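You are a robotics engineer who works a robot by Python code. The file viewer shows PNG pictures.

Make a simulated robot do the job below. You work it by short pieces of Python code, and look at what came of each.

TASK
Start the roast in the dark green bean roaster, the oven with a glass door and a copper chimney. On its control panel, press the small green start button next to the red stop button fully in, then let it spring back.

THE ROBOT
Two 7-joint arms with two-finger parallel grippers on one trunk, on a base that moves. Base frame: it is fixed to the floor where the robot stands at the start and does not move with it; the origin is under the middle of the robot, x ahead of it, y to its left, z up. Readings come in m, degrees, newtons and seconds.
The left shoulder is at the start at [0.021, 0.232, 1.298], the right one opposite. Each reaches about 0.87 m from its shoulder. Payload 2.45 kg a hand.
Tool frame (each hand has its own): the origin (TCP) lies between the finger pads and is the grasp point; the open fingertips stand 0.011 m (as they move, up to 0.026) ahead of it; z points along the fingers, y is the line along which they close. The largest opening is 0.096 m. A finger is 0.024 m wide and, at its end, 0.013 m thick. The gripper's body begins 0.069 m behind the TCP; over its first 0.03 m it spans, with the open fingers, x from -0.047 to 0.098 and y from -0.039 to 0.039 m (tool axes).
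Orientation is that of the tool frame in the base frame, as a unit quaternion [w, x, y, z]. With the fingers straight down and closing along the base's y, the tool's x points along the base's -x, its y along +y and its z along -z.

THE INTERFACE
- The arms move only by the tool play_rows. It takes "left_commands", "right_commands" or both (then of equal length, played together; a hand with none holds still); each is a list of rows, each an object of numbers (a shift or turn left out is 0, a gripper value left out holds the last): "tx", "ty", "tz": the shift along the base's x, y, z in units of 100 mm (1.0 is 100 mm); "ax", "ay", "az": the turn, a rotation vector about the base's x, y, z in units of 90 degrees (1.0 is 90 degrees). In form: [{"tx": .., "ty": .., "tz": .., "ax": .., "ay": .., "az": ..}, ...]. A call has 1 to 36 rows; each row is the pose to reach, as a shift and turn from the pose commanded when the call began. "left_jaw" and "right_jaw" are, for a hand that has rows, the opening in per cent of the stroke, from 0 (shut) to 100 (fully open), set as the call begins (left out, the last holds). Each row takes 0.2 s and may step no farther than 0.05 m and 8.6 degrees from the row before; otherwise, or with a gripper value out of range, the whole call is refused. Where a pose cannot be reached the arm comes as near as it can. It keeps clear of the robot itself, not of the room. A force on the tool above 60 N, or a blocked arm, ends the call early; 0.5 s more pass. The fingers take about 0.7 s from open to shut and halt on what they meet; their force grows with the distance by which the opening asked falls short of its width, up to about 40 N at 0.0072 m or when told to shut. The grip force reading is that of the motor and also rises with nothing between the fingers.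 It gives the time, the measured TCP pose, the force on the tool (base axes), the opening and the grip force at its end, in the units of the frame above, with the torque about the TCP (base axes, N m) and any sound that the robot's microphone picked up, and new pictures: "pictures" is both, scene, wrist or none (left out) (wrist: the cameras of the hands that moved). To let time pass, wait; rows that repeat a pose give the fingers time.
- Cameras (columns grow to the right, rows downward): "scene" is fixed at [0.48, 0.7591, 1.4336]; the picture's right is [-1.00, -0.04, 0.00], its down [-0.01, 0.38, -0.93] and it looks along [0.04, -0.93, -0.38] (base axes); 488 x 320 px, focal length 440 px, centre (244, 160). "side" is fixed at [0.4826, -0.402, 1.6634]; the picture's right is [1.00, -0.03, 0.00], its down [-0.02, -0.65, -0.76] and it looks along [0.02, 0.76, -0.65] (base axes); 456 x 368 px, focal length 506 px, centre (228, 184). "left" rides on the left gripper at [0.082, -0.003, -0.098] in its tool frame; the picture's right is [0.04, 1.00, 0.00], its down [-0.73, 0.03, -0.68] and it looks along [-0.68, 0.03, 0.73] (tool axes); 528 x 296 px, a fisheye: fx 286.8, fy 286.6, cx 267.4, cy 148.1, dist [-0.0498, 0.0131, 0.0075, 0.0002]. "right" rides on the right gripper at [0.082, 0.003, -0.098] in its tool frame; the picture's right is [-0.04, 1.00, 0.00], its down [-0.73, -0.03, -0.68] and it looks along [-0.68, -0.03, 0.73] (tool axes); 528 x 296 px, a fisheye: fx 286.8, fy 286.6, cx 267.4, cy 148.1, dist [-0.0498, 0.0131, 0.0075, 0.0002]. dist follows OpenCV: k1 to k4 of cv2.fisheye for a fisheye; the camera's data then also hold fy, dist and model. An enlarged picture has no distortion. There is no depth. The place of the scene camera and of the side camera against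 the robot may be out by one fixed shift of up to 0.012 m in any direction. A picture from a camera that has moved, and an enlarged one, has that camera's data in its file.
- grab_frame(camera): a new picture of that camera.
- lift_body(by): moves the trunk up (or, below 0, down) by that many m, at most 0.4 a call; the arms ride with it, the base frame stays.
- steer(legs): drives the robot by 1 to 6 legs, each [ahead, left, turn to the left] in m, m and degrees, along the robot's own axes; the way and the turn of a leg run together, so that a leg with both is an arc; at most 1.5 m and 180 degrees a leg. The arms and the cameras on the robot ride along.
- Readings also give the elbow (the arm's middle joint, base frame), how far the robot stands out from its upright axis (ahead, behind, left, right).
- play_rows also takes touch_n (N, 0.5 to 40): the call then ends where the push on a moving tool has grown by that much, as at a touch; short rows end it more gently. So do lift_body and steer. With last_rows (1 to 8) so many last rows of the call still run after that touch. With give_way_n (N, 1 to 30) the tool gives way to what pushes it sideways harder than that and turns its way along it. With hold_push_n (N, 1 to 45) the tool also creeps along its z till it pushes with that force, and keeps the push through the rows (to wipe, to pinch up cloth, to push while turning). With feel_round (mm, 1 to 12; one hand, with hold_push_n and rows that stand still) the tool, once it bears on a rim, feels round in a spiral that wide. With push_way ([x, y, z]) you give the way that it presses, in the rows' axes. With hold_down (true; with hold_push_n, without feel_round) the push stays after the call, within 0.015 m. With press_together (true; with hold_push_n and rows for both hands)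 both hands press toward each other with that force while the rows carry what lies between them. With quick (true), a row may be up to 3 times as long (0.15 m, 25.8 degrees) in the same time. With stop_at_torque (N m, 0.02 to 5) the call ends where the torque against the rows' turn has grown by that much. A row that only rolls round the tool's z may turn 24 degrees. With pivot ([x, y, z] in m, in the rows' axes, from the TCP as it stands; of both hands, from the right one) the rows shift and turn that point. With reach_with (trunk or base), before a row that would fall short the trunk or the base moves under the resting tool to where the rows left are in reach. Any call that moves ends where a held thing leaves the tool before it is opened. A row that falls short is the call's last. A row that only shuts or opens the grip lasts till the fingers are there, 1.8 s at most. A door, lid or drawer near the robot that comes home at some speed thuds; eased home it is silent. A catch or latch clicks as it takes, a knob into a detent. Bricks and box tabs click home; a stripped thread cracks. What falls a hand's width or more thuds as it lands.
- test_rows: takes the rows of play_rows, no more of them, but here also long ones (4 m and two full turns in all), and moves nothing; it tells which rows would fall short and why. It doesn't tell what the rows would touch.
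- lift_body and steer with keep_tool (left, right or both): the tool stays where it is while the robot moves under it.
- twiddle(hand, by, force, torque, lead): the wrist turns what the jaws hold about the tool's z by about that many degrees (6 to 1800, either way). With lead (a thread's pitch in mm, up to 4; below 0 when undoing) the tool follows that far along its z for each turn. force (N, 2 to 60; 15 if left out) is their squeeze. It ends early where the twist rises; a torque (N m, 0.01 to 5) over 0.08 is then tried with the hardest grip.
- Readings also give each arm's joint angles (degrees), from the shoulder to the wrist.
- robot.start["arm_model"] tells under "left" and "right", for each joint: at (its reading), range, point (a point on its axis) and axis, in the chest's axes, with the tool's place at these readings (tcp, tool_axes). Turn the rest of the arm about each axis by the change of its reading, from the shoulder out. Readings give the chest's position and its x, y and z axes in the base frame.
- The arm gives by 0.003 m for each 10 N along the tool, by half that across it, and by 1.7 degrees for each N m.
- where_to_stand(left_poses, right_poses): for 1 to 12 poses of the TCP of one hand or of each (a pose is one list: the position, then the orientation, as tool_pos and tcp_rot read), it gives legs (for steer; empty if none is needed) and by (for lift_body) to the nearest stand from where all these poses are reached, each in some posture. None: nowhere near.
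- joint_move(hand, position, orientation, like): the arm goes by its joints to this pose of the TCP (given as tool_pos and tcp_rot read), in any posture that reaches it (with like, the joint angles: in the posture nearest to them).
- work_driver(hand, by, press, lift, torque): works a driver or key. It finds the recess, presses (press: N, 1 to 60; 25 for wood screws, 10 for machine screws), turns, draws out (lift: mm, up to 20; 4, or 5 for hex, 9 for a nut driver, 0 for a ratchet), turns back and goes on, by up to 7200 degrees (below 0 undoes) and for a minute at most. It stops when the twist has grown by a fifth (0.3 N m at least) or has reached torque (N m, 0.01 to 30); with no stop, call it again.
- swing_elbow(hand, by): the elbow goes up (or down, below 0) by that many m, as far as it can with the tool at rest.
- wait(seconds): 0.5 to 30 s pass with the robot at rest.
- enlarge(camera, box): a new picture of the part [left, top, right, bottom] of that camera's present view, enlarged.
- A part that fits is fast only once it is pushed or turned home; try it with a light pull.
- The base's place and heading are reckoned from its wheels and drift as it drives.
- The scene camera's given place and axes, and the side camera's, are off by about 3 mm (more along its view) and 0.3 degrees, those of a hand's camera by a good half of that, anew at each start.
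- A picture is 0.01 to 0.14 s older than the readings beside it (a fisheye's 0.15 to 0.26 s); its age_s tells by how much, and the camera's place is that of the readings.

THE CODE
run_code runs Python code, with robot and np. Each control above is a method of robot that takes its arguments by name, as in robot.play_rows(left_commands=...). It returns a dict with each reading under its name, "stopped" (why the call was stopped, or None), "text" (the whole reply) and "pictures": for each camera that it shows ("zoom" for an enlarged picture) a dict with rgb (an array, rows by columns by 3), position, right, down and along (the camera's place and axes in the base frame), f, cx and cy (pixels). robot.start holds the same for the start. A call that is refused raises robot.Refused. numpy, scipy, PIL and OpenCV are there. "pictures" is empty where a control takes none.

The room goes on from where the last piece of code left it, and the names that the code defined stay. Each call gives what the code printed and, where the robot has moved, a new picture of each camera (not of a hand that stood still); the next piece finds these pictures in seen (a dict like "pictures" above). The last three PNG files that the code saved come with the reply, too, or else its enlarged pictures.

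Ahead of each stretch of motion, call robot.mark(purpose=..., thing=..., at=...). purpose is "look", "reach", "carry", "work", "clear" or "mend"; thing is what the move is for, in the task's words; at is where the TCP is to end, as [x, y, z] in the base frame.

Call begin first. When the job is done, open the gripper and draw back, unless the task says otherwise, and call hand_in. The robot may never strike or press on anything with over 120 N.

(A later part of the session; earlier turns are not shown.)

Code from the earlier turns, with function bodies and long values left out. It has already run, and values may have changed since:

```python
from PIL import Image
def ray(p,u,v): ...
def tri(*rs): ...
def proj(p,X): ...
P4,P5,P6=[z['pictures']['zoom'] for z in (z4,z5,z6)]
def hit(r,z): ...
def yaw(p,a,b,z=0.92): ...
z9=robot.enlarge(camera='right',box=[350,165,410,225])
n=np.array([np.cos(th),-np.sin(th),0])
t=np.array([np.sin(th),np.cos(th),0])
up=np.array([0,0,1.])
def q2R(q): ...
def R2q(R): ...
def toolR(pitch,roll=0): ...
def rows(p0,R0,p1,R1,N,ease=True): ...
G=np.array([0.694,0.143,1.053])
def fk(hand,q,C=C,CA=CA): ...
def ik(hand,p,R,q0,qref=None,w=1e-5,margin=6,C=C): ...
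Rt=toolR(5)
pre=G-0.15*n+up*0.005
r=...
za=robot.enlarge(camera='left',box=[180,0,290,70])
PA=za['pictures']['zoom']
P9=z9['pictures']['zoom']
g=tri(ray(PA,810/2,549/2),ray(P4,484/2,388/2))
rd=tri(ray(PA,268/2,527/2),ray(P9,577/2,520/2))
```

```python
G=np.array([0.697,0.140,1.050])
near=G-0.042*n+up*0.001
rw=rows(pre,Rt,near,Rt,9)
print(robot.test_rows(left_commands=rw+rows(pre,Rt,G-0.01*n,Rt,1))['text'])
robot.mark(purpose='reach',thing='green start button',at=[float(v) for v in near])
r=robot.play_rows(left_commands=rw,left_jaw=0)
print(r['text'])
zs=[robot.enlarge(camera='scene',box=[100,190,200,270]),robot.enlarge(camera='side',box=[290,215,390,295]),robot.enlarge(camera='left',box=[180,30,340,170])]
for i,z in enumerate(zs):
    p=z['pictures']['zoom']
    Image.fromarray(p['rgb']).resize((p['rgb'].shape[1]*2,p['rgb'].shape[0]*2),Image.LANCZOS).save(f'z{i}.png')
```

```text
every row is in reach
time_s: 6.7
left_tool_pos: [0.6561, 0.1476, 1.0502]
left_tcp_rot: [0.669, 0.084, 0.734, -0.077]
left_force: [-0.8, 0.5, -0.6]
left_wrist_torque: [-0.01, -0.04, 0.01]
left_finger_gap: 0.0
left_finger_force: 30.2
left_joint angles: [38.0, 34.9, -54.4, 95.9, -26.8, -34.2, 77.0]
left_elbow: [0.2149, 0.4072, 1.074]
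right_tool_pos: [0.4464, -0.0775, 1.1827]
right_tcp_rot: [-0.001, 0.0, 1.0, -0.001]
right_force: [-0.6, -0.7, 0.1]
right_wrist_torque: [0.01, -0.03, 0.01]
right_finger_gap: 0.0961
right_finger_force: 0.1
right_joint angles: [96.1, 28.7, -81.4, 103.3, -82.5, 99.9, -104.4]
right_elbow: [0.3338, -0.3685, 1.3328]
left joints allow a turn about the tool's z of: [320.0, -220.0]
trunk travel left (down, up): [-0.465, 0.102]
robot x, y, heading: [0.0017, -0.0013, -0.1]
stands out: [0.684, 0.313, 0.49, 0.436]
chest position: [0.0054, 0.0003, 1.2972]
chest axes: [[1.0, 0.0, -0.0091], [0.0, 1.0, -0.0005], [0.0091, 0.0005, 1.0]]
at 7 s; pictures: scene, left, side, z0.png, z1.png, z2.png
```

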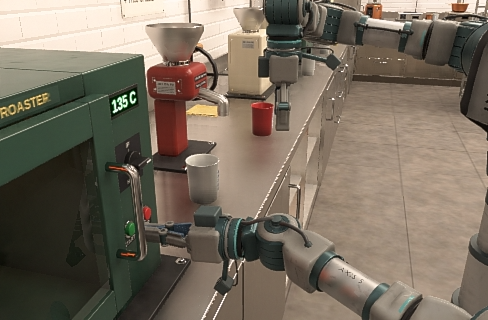

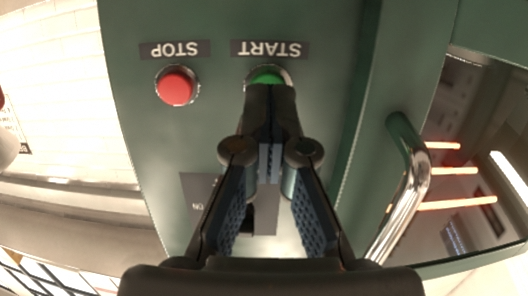

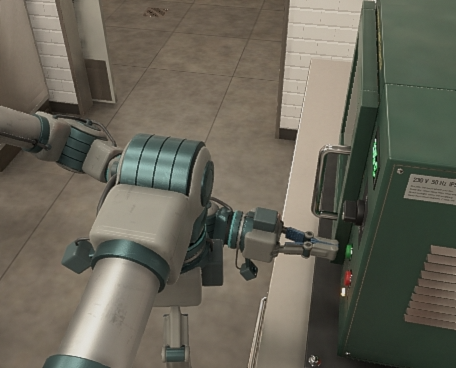

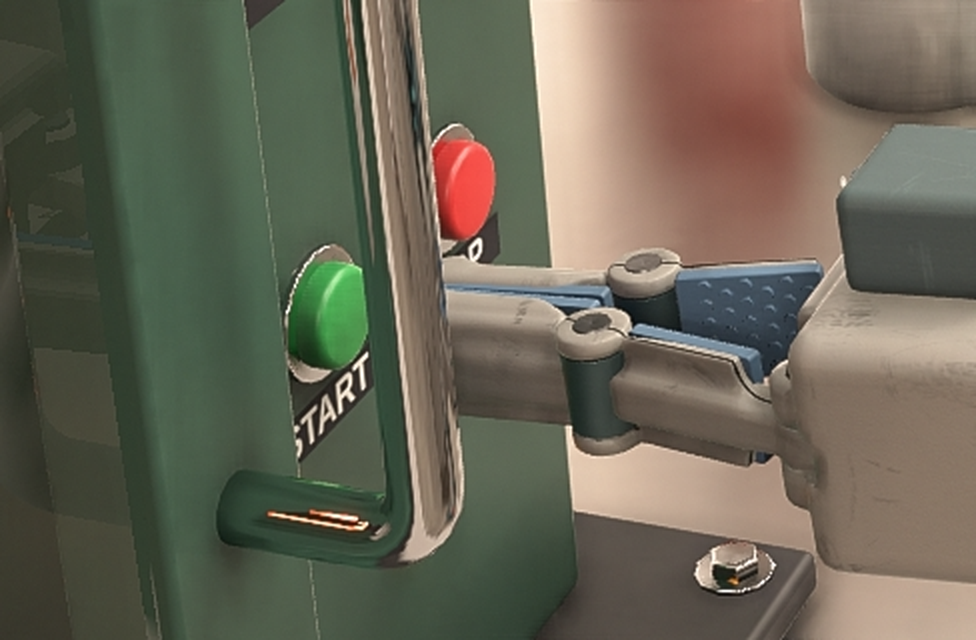

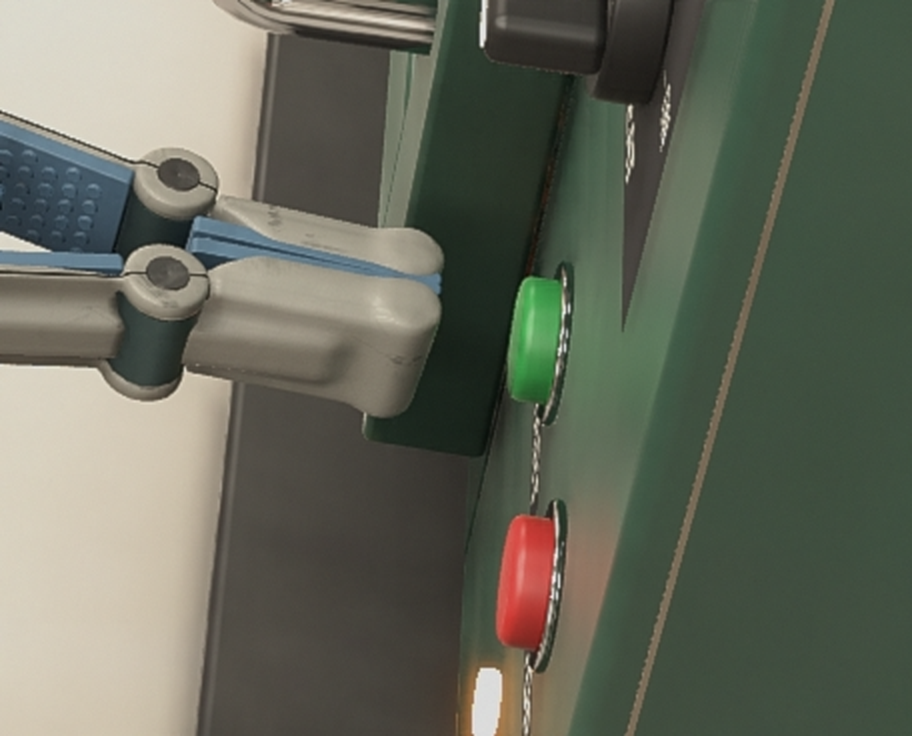

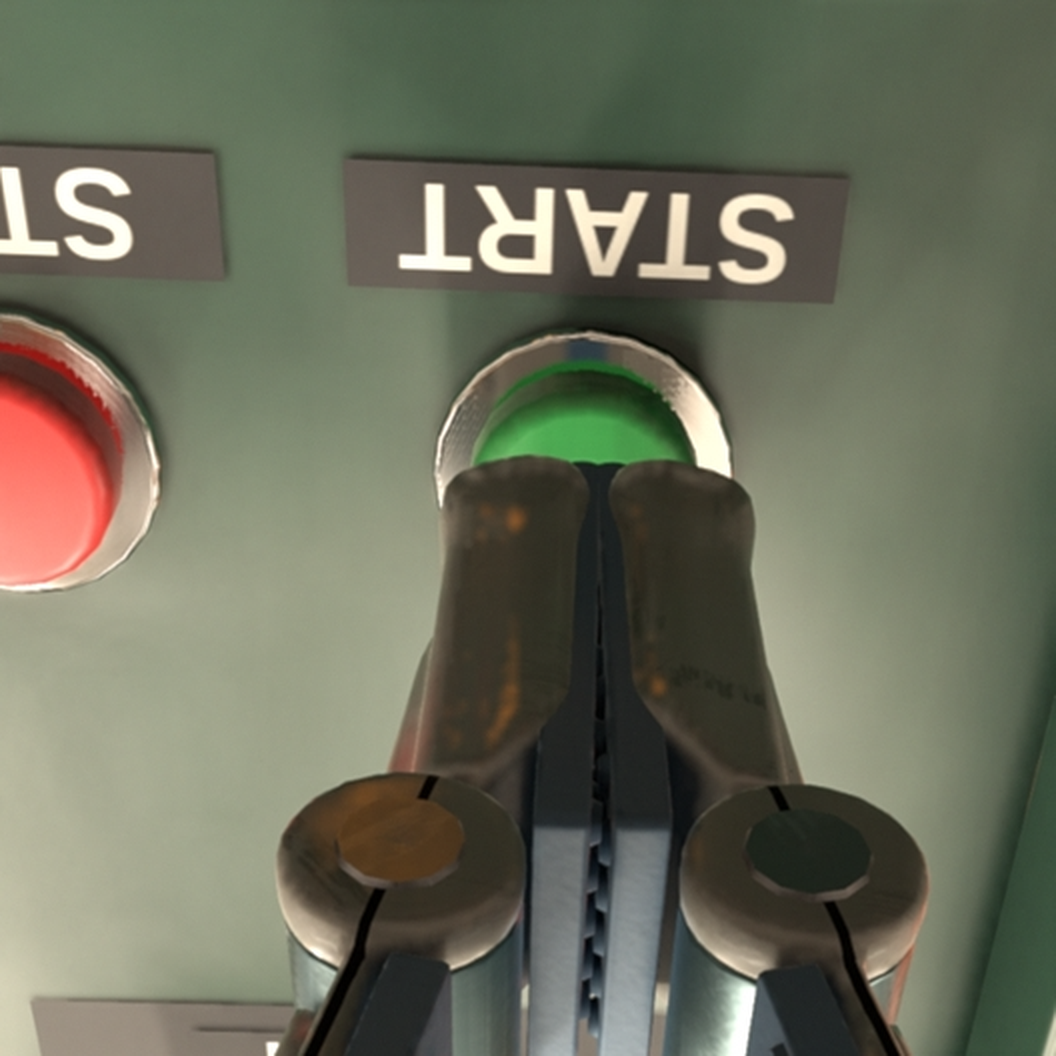

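```python
ds=[.005,.010,.014,.017,.019,.021,.023,.0245,.026,.0275,.029,.0305,.032]
def sh(v): return dict(tx=float(v[0]*10),ty=float(v[1]*10),tz=float(v[2]*10))
robot.mark(purpose='work',thing='green start button',at=[float(v) for v in near+0.024*n])
r=robot.play_rows(left_commands=[sh(n*d) for d in ds],touch_n=14)
print(r['text']);print((np.array(r['left_tool_pos'])-near)@n)
zs=[robot.enlarge(camera='scene',box=[100,190,200,270]),robot.enlarge(camera='side',box=[310,230,390,295]),robot.enlarge(camera='left',box=[150,30,340,170])]
for i,z in enumerate(zs):
    p=z['pictures']['zoom']
    Image.fromarray(p['rgb']).resize((p['rgb'].shape[1]*2,p['rgb'].shape[0]*2),Image.BILINEAR).save(f'z{i}.png',compress_level=1)
```

```text
time_s: 9.1
left_tool_pos: [0.6728, 0.1454, 1.0503]
left_tcp_rot: [0.671, 0.084, 0.732, -0.078]
left_force: [-4.0, 1.9, 0.9]
left_wrist_torque: [-0.03, -0.02, -0.01]
left_finger_gap: 0.0
left_finger_force: 34.4
left_joint angles: [39.5, 32.6, -54.1, 91.6, -26.6, -32.1, 76.4]
left_elbow: [0.226, 0.3985, 1.0748]
right_tool_pos: [0.4459, -0.0771, 1.183]
right_tcp_rot: [-0.001, 0.0, 1.0, -0.001]
right_force: [0.7, 0.1, 0.2]
right_wrist_torque: [-0.01, -0.02, 0.02]
right_finger_gap: 0.0961
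right_finger_force: 0.1
right_joint angles: [96.0, 28.7, -81.4, 103.2, -82.5, 99.9, -104.5]
right_elbow: [0.3338, -0.3685, 1.3328]
left joints allow a turn about the tool's z of: [320.0, -220.0]
trunk travel left (down, up): [-0.465, 0.102]
robot x, y, heading: [0.0018, -0.0014, -0.1]
stands out: [0.701, 0.314, 0.479, 0.435]
chest position: [0.0058, 0.0015, 1.2964]
chest axes: [[1.0, -0.0001, -0.0081], [0.0001, 1.0, -0.0009], [0.0081, 0.0009, 1.0]]
heard: click
stopped in row 9 (left hand): the force on the tool changed by as much as was asked; the commanded pose now lies on the row's line, as far along as the tool got
0.017205508738740428
at 9 s; pictures: scene, left, side, z0.png, z1.png, z2.png
```

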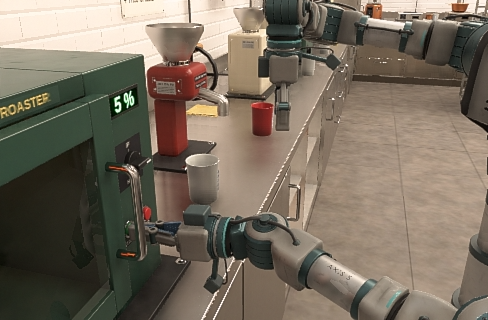

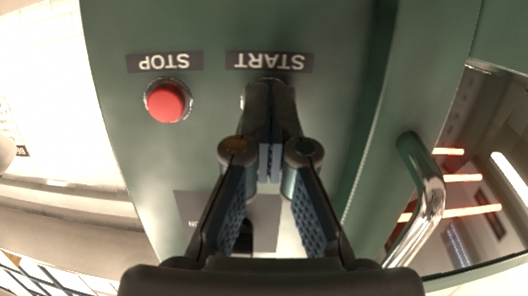

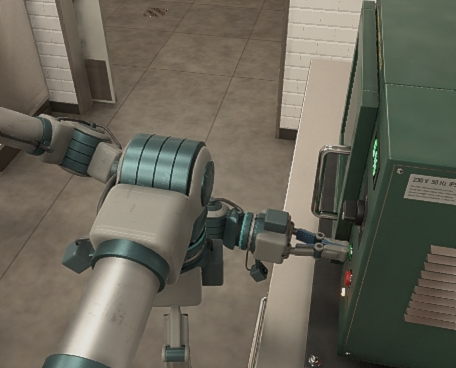

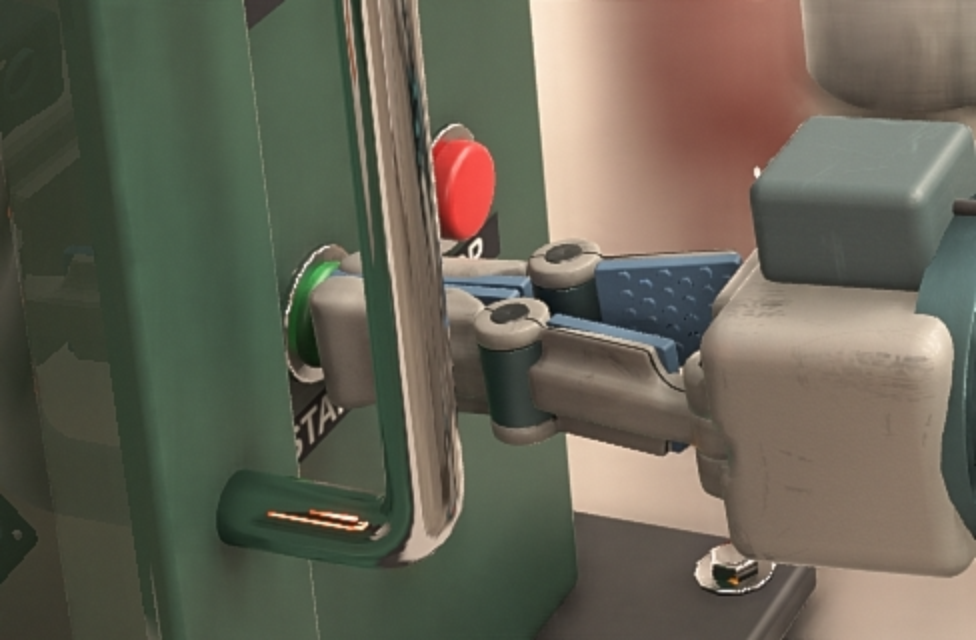

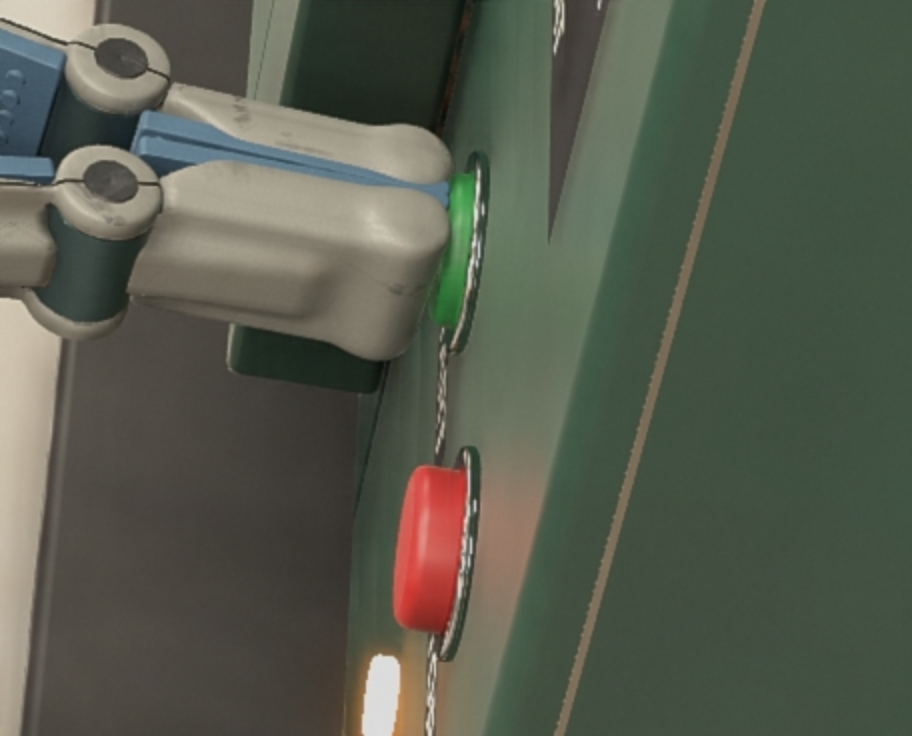

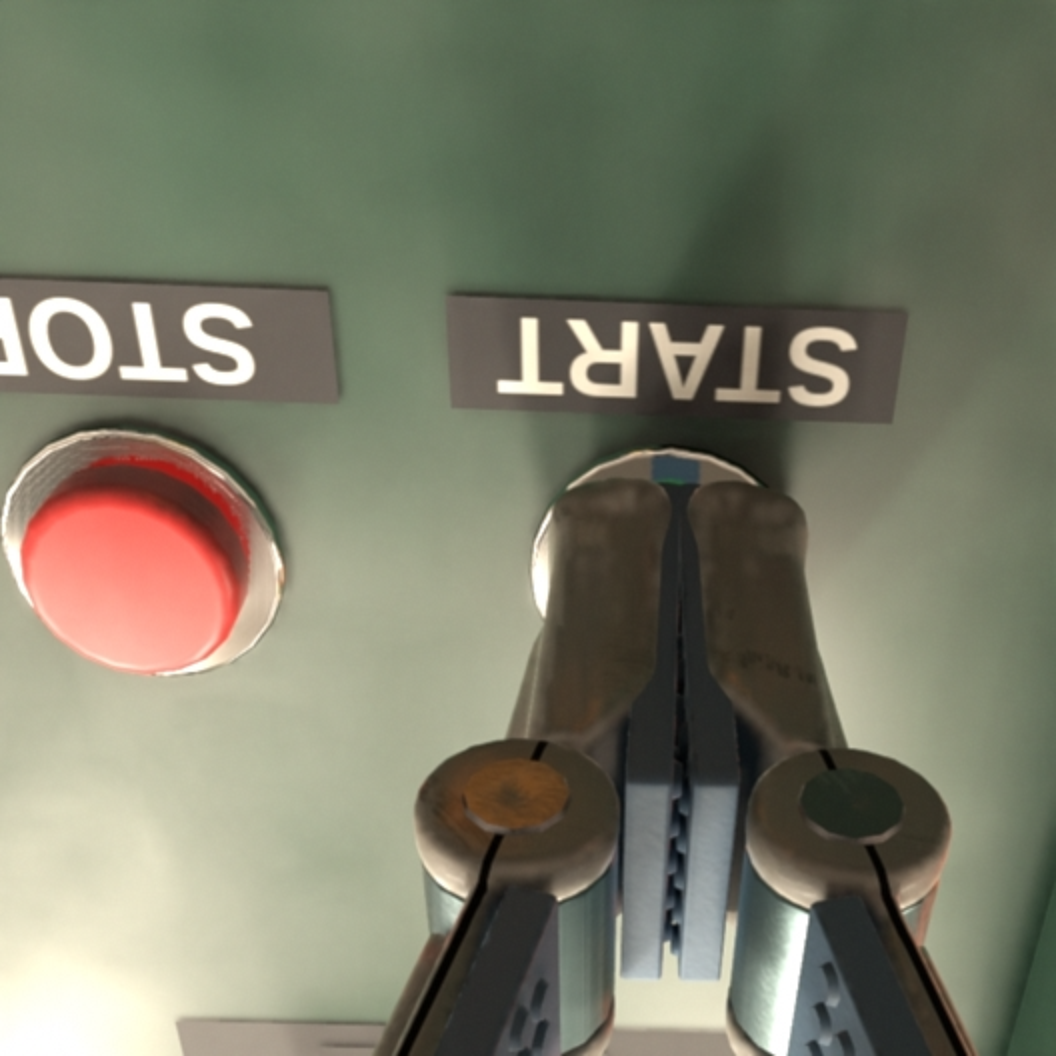

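```python
p=np.array(r['left_tool_pos'])
robot.mark(purpose='clear',thing='green start button',at=[float(v) for v in p-0.16*n+0.02*up])
r=robot.play_rows(left_commands=[sh(-n*d) for d in (.012,.035,.06)])
print(r['stopped'],r['left_force'],r.get('heard'))
r=robot.play_rows(left_commands=[sh(-n*d+up*d*0.2) for d in (.025,.055,.085,.10)],left_jaw=100)
print(r['text'])
zs=[robot.enlarge(camera='scene',box=[40,60,240,320]),robot.enlarge(camera='side',box=[310,230,390,310])]
for i,z in enumerate(zs):
    Image.fromarray(z['pictures']['zoom']['rgb']).save(f'e{i}.png')
```

```text
None [-0.4, -0.4, -0.3] None
time_s: 11.4
left_tool_pos: [0.5179, 0.1821, 1.0712]
left_tcp_rot: [0.671, 0.085, 0.732, -0.079]
left_force: [0.9, -0.4, 0.6]
left_wrist_torque: [0.0, 0.0, 0.01]
left_finger_gap: 0.0953
left_finger_force: 0.0
left_joint angles: [22.3, 51.0, -50.5, 125.0, -30.3, -45.4, 79.1]
left_elbow: [0.1261, 0.4844, 1.087]
right_tool_pos: [0.4464, -0.077, 1.1829]
right_tcp_rot: [-0.001, 0.0, 1.0, -0.001]
right_force: [0.4, 0.5, -0.1]
right_wrist_torque: [-0.02, 0.0, 0.0]
right_finger_gap: 0.0961
right_finger_force: 0.1
right_joint angles: [96.0, 28.7, -81.5, 103.1, -82.5, 99.8, -104.5]
right_elbow: [0.3338, -0.3685, 1.3328]
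left joints allow a turn about the tool's z of: [300.0, -220.0]
trunk travel left (down, up): [-0.465, 0.102]
robot x, y, heading: [0.0017, -0.0013, -0.1]
stands out: [0.545, 0.314, 0.563, 0.435]
chest position: [0.0054, 0.0005, 1.2966]
chest axes: [[1.0, -0.0001, -0.0083], [0.0001, 1.0, -0.001], [0.0083, 0.001, 1.0]]
at 11 s; pictures: scene, left, side, e0.png, e1.png
```

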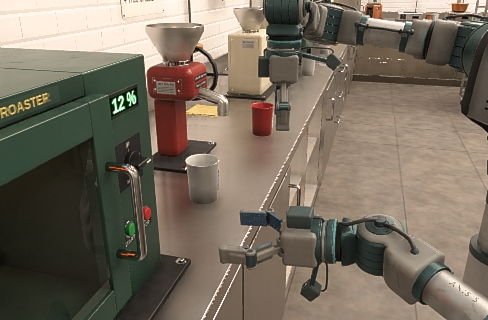

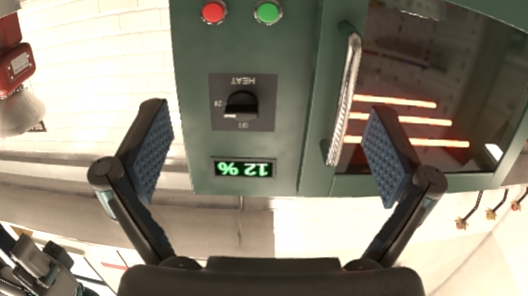

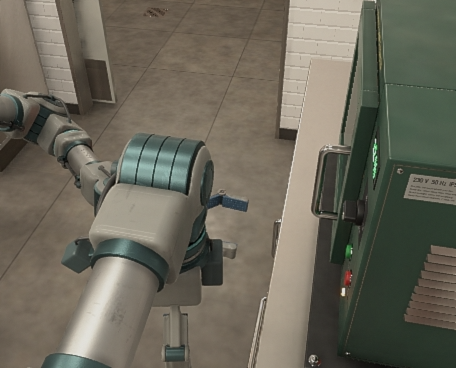

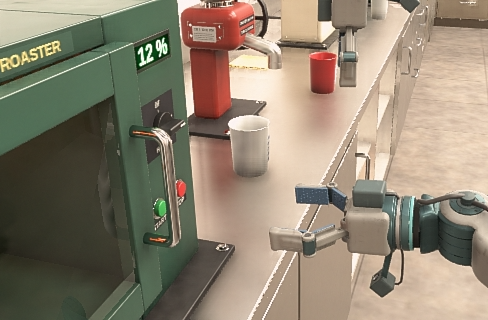

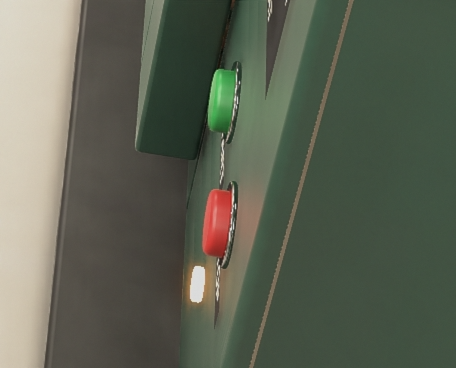

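Request:
hand_in()

```text
Handed in.
```

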